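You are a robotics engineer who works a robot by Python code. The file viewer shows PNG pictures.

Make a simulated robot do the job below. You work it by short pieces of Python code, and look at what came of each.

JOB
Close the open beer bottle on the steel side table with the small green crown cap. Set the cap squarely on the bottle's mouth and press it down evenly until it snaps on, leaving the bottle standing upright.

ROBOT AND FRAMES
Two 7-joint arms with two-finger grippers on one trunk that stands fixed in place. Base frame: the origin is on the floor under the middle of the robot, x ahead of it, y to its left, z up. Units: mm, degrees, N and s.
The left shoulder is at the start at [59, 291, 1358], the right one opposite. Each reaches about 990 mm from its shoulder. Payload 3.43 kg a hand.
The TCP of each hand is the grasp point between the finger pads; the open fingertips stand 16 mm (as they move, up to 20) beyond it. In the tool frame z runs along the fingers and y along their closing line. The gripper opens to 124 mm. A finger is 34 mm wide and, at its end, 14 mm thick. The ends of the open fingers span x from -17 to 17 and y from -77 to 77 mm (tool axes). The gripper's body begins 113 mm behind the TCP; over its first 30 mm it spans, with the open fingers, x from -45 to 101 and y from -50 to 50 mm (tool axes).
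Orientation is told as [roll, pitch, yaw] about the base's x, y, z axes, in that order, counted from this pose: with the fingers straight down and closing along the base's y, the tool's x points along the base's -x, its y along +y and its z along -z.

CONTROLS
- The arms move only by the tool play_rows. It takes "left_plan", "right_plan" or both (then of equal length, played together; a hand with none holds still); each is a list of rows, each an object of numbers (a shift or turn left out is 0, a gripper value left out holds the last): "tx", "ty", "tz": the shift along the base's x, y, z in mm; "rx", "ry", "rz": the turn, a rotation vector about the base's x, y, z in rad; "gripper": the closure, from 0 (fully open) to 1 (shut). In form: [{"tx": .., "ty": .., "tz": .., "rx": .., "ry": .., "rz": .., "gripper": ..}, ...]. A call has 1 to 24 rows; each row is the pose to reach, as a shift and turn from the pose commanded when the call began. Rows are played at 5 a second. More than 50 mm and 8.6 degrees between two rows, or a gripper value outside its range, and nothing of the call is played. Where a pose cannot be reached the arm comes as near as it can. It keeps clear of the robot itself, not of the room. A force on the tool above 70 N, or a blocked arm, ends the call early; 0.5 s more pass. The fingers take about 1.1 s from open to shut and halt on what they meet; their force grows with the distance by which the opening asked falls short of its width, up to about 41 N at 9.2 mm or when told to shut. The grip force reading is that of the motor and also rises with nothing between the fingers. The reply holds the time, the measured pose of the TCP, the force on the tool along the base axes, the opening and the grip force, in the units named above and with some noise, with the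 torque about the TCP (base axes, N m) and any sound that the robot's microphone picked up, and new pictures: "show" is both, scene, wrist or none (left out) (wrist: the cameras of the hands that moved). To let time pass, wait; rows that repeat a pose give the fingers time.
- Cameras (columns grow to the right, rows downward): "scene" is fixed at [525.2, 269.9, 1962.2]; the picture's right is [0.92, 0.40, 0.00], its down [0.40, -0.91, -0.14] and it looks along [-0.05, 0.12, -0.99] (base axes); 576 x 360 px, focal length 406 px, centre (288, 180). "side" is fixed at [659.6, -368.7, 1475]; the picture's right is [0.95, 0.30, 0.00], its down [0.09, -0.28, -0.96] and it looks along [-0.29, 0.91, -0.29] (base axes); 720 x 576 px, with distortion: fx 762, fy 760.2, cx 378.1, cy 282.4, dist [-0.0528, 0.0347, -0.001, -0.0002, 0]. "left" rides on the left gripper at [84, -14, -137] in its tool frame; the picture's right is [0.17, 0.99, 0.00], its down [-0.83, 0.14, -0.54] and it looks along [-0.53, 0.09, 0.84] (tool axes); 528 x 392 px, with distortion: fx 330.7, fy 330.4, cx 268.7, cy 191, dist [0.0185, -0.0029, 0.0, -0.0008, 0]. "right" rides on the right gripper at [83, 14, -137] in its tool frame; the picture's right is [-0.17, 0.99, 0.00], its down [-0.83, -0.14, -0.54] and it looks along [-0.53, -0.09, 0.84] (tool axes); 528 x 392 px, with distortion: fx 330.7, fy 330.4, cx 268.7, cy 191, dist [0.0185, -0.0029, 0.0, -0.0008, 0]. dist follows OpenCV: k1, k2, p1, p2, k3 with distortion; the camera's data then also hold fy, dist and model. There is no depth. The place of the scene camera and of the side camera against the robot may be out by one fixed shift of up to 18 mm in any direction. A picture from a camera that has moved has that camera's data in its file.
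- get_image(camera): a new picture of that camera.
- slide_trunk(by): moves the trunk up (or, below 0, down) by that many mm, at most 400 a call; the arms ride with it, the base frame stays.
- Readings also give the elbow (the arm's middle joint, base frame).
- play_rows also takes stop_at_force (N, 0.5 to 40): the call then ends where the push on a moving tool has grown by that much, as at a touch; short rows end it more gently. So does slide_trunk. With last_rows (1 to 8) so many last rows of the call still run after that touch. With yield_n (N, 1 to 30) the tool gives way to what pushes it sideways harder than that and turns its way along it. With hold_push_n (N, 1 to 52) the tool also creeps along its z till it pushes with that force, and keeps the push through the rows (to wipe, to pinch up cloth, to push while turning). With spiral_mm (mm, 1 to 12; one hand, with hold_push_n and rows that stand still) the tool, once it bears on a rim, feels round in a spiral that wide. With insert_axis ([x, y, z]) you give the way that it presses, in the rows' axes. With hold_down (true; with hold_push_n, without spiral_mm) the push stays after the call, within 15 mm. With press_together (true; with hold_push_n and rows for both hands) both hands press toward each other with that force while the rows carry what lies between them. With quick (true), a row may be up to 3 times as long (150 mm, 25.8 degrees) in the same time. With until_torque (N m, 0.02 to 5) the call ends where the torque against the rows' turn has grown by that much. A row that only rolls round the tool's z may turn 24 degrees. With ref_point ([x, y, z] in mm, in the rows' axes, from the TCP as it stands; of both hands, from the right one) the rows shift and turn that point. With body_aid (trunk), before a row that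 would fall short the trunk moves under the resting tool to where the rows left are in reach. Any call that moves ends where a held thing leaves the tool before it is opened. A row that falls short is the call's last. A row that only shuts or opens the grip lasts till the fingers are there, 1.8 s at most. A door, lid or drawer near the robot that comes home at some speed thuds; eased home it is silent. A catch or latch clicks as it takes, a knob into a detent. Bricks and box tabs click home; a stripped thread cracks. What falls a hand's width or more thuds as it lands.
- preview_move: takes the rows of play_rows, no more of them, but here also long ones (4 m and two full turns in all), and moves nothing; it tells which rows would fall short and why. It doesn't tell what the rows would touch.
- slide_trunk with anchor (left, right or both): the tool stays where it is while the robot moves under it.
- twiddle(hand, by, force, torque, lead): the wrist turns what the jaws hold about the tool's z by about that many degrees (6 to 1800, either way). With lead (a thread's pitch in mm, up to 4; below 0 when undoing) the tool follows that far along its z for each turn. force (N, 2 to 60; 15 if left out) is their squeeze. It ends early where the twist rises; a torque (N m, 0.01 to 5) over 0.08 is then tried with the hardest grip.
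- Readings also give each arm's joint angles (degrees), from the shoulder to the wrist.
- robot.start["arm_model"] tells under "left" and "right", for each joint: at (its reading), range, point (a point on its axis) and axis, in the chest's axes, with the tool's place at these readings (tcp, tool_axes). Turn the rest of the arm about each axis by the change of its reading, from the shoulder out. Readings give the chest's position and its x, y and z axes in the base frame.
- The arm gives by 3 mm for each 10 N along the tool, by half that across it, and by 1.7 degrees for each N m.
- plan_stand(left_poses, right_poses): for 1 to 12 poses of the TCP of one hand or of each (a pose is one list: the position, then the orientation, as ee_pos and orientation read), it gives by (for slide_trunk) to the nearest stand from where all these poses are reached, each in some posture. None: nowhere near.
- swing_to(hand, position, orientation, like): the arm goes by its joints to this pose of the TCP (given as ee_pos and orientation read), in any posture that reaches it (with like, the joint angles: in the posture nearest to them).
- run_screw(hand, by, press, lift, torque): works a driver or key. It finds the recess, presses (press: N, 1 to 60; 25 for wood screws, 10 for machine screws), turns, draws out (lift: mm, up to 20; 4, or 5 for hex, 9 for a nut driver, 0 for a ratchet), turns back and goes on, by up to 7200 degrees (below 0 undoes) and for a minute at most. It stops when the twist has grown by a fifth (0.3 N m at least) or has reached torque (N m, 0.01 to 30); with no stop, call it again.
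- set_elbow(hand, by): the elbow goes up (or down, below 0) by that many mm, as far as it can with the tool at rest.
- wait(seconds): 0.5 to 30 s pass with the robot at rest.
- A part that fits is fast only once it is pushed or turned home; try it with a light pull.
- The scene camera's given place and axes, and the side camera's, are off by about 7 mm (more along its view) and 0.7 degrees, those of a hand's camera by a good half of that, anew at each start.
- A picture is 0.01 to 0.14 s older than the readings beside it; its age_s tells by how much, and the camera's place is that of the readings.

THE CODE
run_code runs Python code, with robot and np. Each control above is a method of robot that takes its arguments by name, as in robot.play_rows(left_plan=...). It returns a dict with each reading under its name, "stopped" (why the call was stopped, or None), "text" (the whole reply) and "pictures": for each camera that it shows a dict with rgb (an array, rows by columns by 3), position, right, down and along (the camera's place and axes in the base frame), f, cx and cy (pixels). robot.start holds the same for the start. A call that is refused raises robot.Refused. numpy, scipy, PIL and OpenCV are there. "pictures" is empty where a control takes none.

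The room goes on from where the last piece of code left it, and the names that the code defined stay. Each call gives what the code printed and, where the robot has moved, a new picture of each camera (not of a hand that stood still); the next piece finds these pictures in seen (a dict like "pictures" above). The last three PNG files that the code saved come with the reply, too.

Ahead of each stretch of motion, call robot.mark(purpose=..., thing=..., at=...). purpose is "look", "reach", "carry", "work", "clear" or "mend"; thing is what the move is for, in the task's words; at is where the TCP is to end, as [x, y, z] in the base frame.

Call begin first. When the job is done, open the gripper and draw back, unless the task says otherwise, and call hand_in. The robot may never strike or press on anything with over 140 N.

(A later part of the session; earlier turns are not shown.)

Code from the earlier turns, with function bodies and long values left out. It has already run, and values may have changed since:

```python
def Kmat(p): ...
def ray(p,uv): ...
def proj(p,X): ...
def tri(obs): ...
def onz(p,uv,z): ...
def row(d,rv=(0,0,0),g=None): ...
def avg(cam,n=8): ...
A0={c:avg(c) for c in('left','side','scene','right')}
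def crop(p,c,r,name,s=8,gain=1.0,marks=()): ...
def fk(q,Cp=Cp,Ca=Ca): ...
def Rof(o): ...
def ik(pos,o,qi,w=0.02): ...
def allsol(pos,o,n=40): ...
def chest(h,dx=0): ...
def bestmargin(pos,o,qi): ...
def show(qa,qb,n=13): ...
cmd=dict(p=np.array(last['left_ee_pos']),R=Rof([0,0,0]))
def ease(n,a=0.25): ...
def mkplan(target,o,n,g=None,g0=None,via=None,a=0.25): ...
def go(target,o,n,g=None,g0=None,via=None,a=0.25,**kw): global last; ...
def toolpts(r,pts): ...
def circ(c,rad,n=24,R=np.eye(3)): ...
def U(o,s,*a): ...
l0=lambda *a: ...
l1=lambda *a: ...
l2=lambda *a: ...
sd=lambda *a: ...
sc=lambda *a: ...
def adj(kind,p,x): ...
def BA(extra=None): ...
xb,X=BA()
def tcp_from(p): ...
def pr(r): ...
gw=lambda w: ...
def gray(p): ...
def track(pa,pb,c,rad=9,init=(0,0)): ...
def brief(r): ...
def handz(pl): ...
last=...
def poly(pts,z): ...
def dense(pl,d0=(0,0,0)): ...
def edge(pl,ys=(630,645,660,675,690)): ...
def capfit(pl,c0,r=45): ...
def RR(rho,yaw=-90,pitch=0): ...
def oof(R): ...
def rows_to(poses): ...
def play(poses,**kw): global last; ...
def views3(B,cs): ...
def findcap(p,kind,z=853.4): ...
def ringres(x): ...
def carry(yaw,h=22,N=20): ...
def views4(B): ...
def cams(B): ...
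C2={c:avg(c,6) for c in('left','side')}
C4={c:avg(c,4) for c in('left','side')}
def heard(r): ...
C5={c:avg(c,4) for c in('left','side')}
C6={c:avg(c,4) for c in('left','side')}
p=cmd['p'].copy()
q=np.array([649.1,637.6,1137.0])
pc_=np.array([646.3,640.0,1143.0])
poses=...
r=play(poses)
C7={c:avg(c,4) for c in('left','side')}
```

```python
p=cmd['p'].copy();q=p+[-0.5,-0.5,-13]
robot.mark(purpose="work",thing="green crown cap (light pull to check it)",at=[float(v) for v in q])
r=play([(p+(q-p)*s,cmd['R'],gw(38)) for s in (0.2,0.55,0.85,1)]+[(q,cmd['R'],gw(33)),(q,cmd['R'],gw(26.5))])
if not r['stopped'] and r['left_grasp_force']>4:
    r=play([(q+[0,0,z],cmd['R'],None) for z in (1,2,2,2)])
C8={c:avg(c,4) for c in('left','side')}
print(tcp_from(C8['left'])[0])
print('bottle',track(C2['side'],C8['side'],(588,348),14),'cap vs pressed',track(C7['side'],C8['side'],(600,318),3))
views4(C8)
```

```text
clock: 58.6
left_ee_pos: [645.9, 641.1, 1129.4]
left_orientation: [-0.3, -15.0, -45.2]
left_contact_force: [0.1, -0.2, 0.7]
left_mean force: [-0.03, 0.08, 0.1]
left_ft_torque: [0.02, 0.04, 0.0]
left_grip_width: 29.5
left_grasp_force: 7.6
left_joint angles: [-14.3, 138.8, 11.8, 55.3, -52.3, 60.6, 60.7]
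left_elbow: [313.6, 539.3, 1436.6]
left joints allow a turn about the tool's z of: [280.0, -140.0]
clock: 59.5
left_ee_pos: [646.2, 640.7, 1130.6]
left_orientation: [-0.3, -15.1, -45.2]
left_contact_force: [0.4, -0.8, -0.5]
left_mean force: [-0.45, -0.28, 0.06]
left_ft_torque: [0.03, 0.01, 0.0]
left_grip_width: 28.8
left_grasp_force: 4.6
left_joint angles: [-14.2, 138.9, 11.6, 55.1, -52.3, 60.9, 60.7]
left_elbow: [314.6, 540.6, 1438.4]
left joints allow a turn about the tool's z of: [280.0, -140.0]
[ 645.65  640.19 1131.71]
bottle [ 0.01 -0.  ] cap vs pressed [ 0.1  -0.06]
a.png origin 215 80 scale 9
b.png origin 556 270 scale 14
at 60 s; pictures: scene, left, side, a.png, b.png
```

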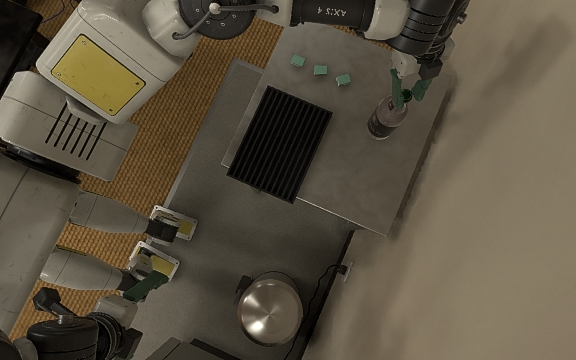

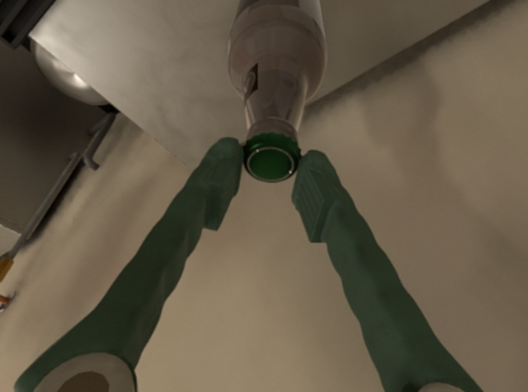

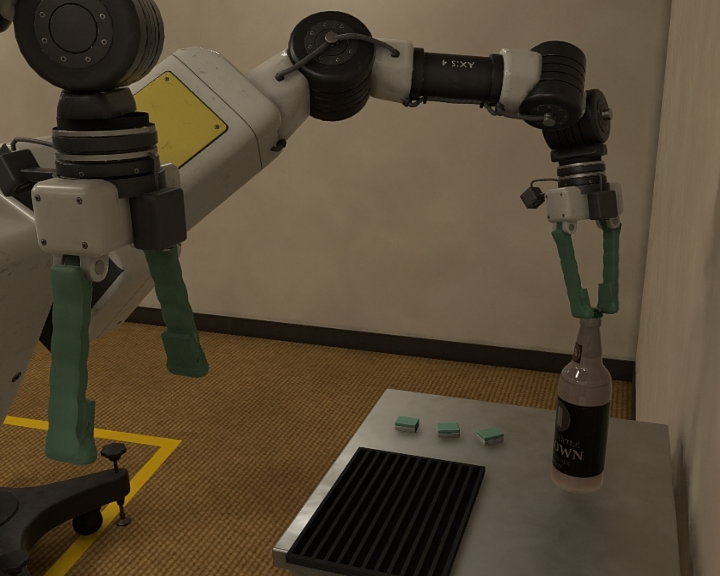

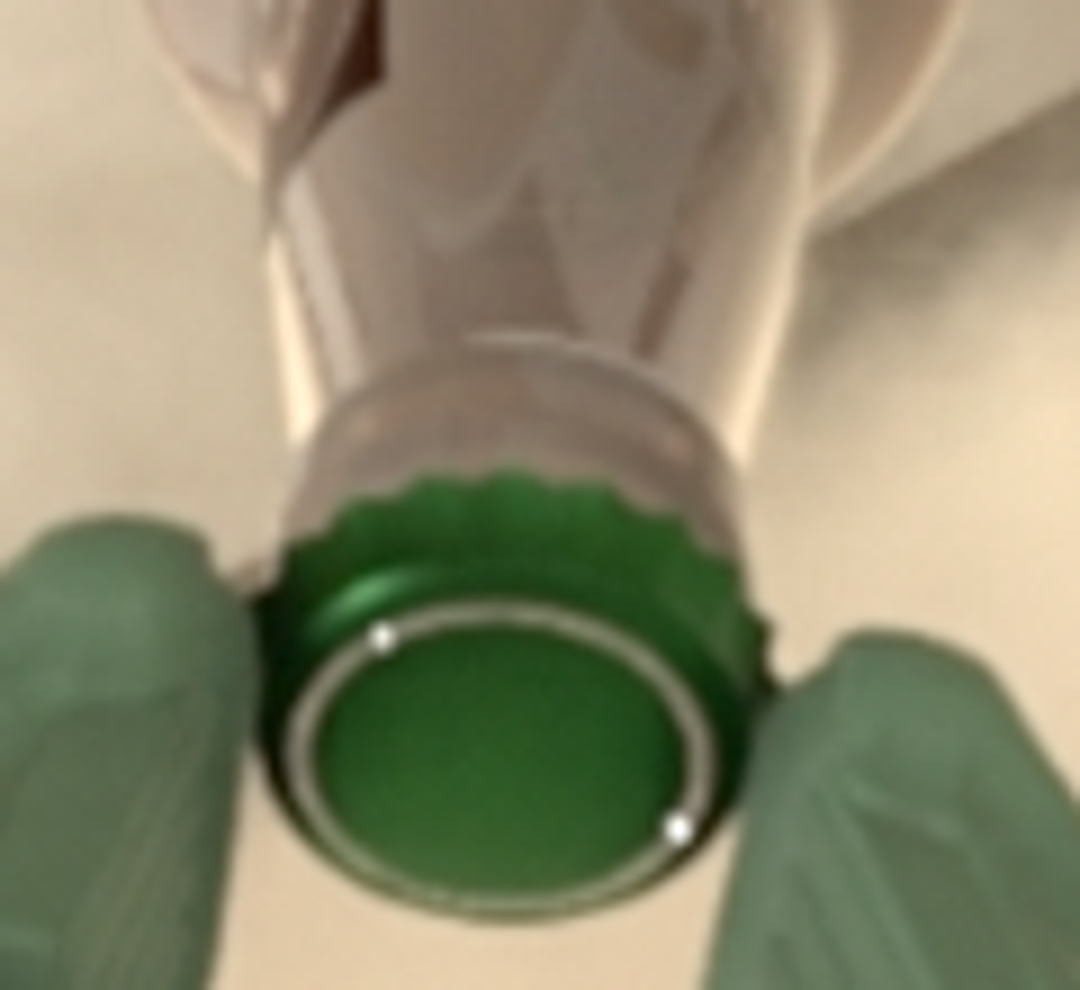

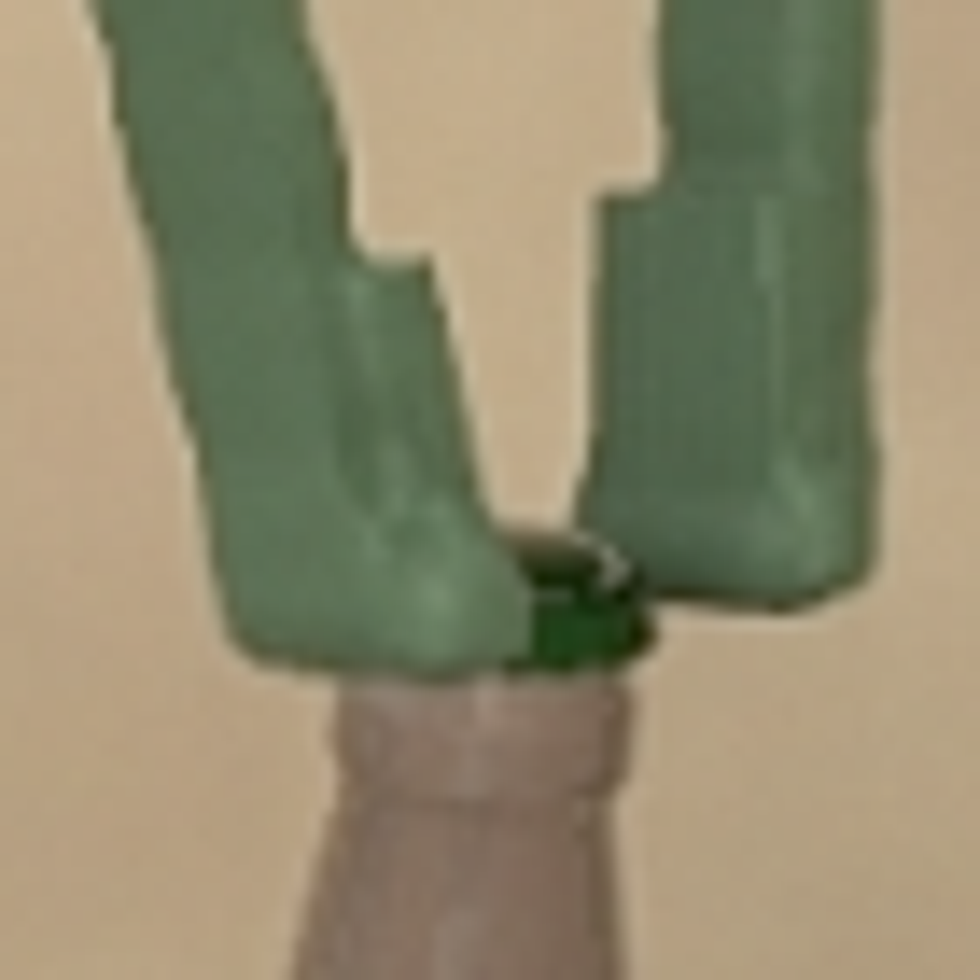

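```python
p=cmd['p'].copy();T=np.array([520,640,1215.])
robot.mark(purpose="clear",thing="capped beer bottle",at=[float(v) for v in T])
poses=[(p,cmd['R'],gw(48))]
for s in ease(10,0.35):
    via=p+[-5,0,70]
    poses.append(((1-s)**2*p+2*s*(1-s)*via+s*s*T,cmd['R'],gw(48)*max(0,1-s*1.6)))
pv=robot.preview_move(left_plan=rows_to(poses));print(pv['text'])
if 'every row' in pv['text']:
    r=play(poses)
    D={c:avg(c,6) for c in('left','side','scene')}
    for n,c in (('bottle neck',(588,348)),('bottle foot',(578,470)),('b1',(407,424)),('b2',(448,430)),('b3',(490,436)),('mat',(478,470))): print(n,track(A0['side'],D['side'],c,10))
    crop(D['side'],(591,322),(25,25),'a.png',16,1.8)
    crop(D['side'],(500,400),(130,115),'b.png',4,1.4)
    crop(D['left'],proj(adj('w',D['left'],xb),[644,641,1110]),(45,45),'c.png',9,2.0)
```

```text
every row is in reach
clock: 62.6
left_ee_pos: [520.0, 641.5, 1214.9]
left_orientation: [0.1, -15.3, -45.1]
left_contact_force: [0.3, 0.3, -0.1]
left_ft_torque: [0.01, 0.01, 0.02]
left_grip_width: 124.0
left_grasp_force: 0.1
left_joint angles: [15.6, 134.4, 0.8, 76.6, -65.2, 56.0, 54.7]
left_elbow: [183.3, 565.9, 1504.7]
left joints allow a turn about the tool's z of: [250.0, -120.0]
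bottle neck [-0.    0.01]
bottle foot [0.01 0.  ]
b1 [ 0.02 -0.01]
b2 [ 0.14 -0.03]
b3 [-0.06  0.01]
mat [-0.01 -0.01]
a.png origin 566 297 scale 16
b.png origin 370 285 scale 4
c.png origin 310 133 scale 9
at 63 s; pictures: scene, left, side, a.png, b.png, c.png
```

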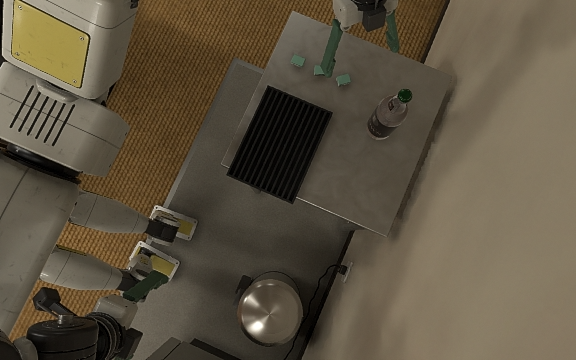

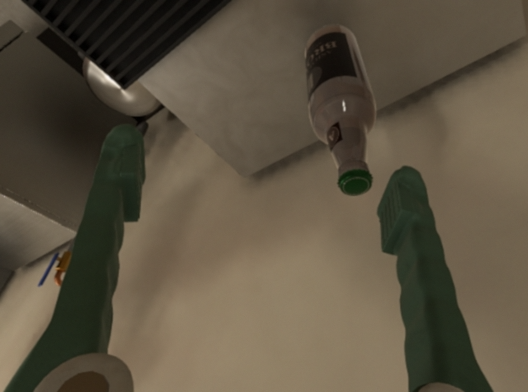

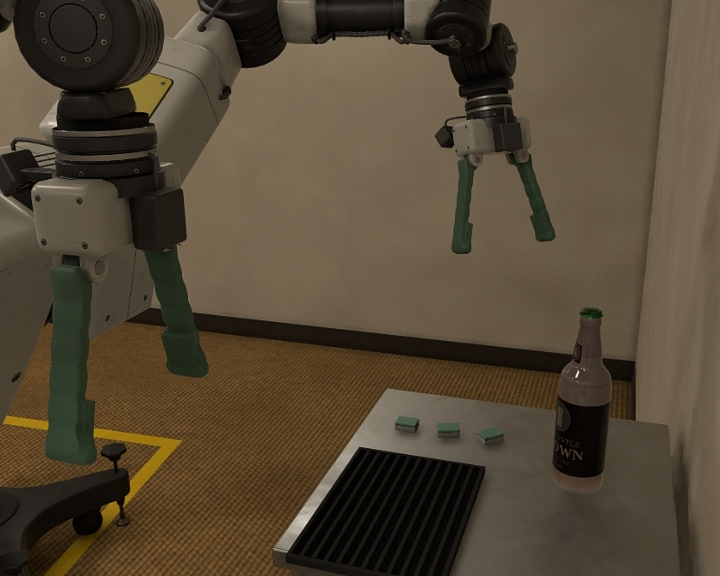

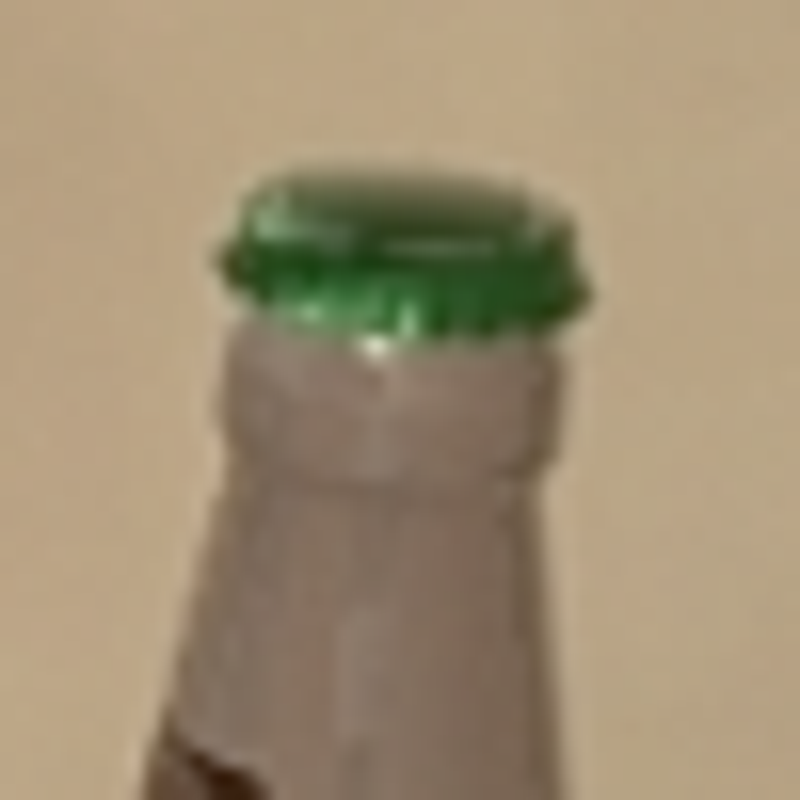

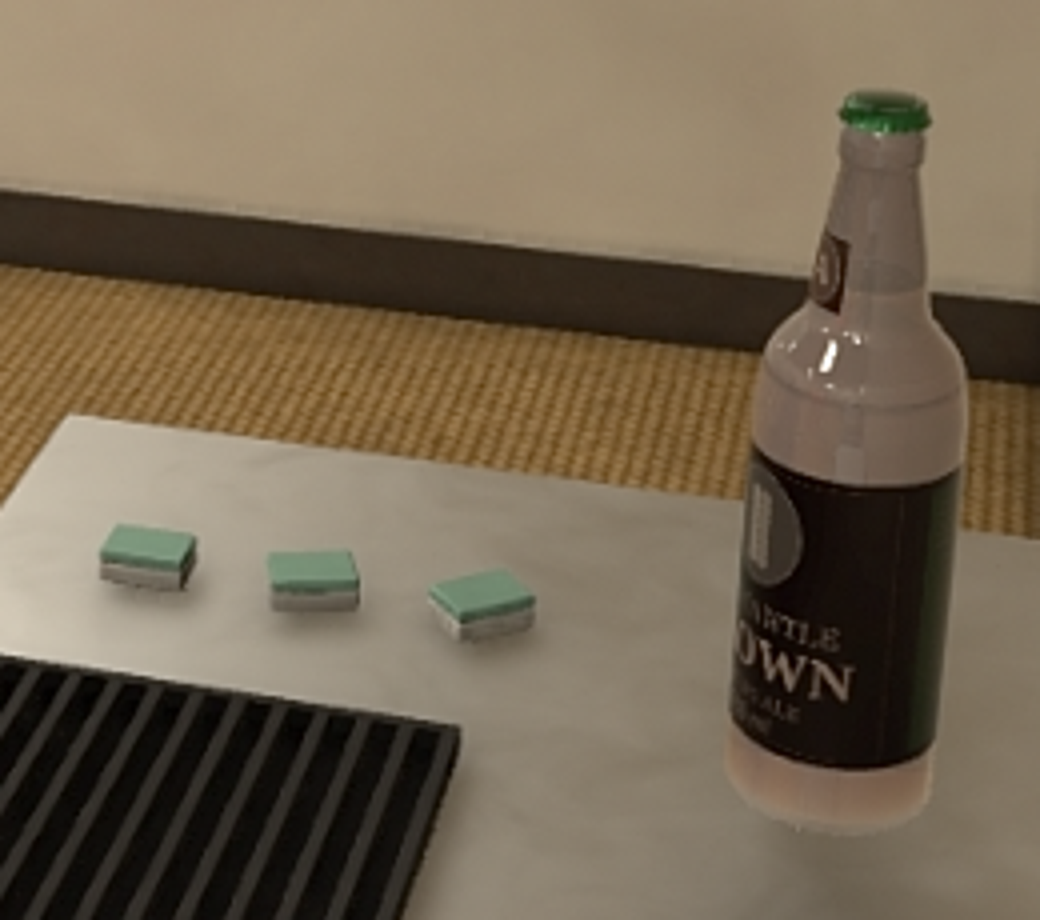

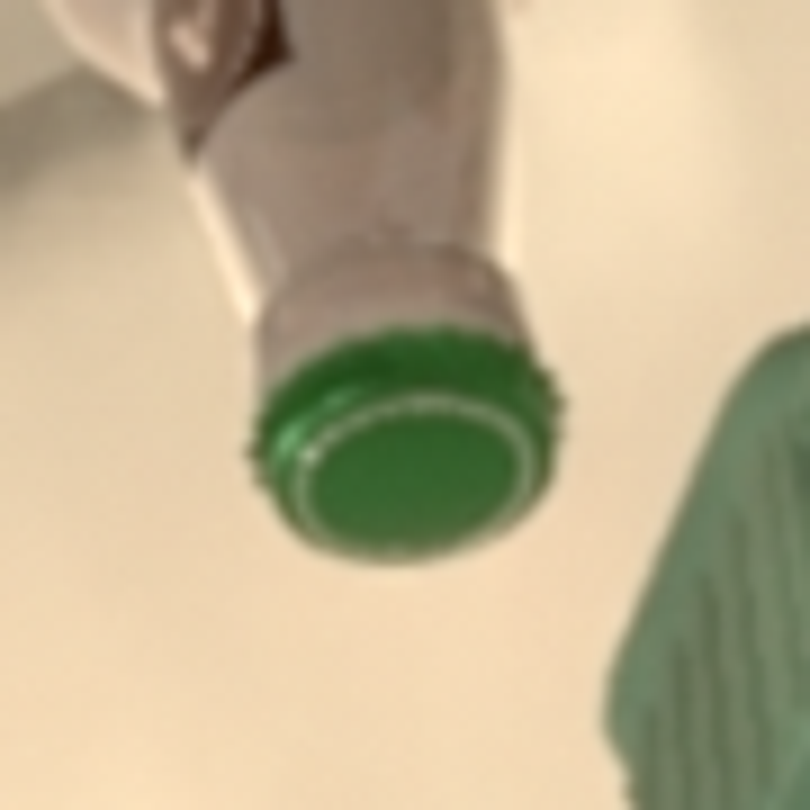

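Request:
hand_in()

```text
Handed in.
```

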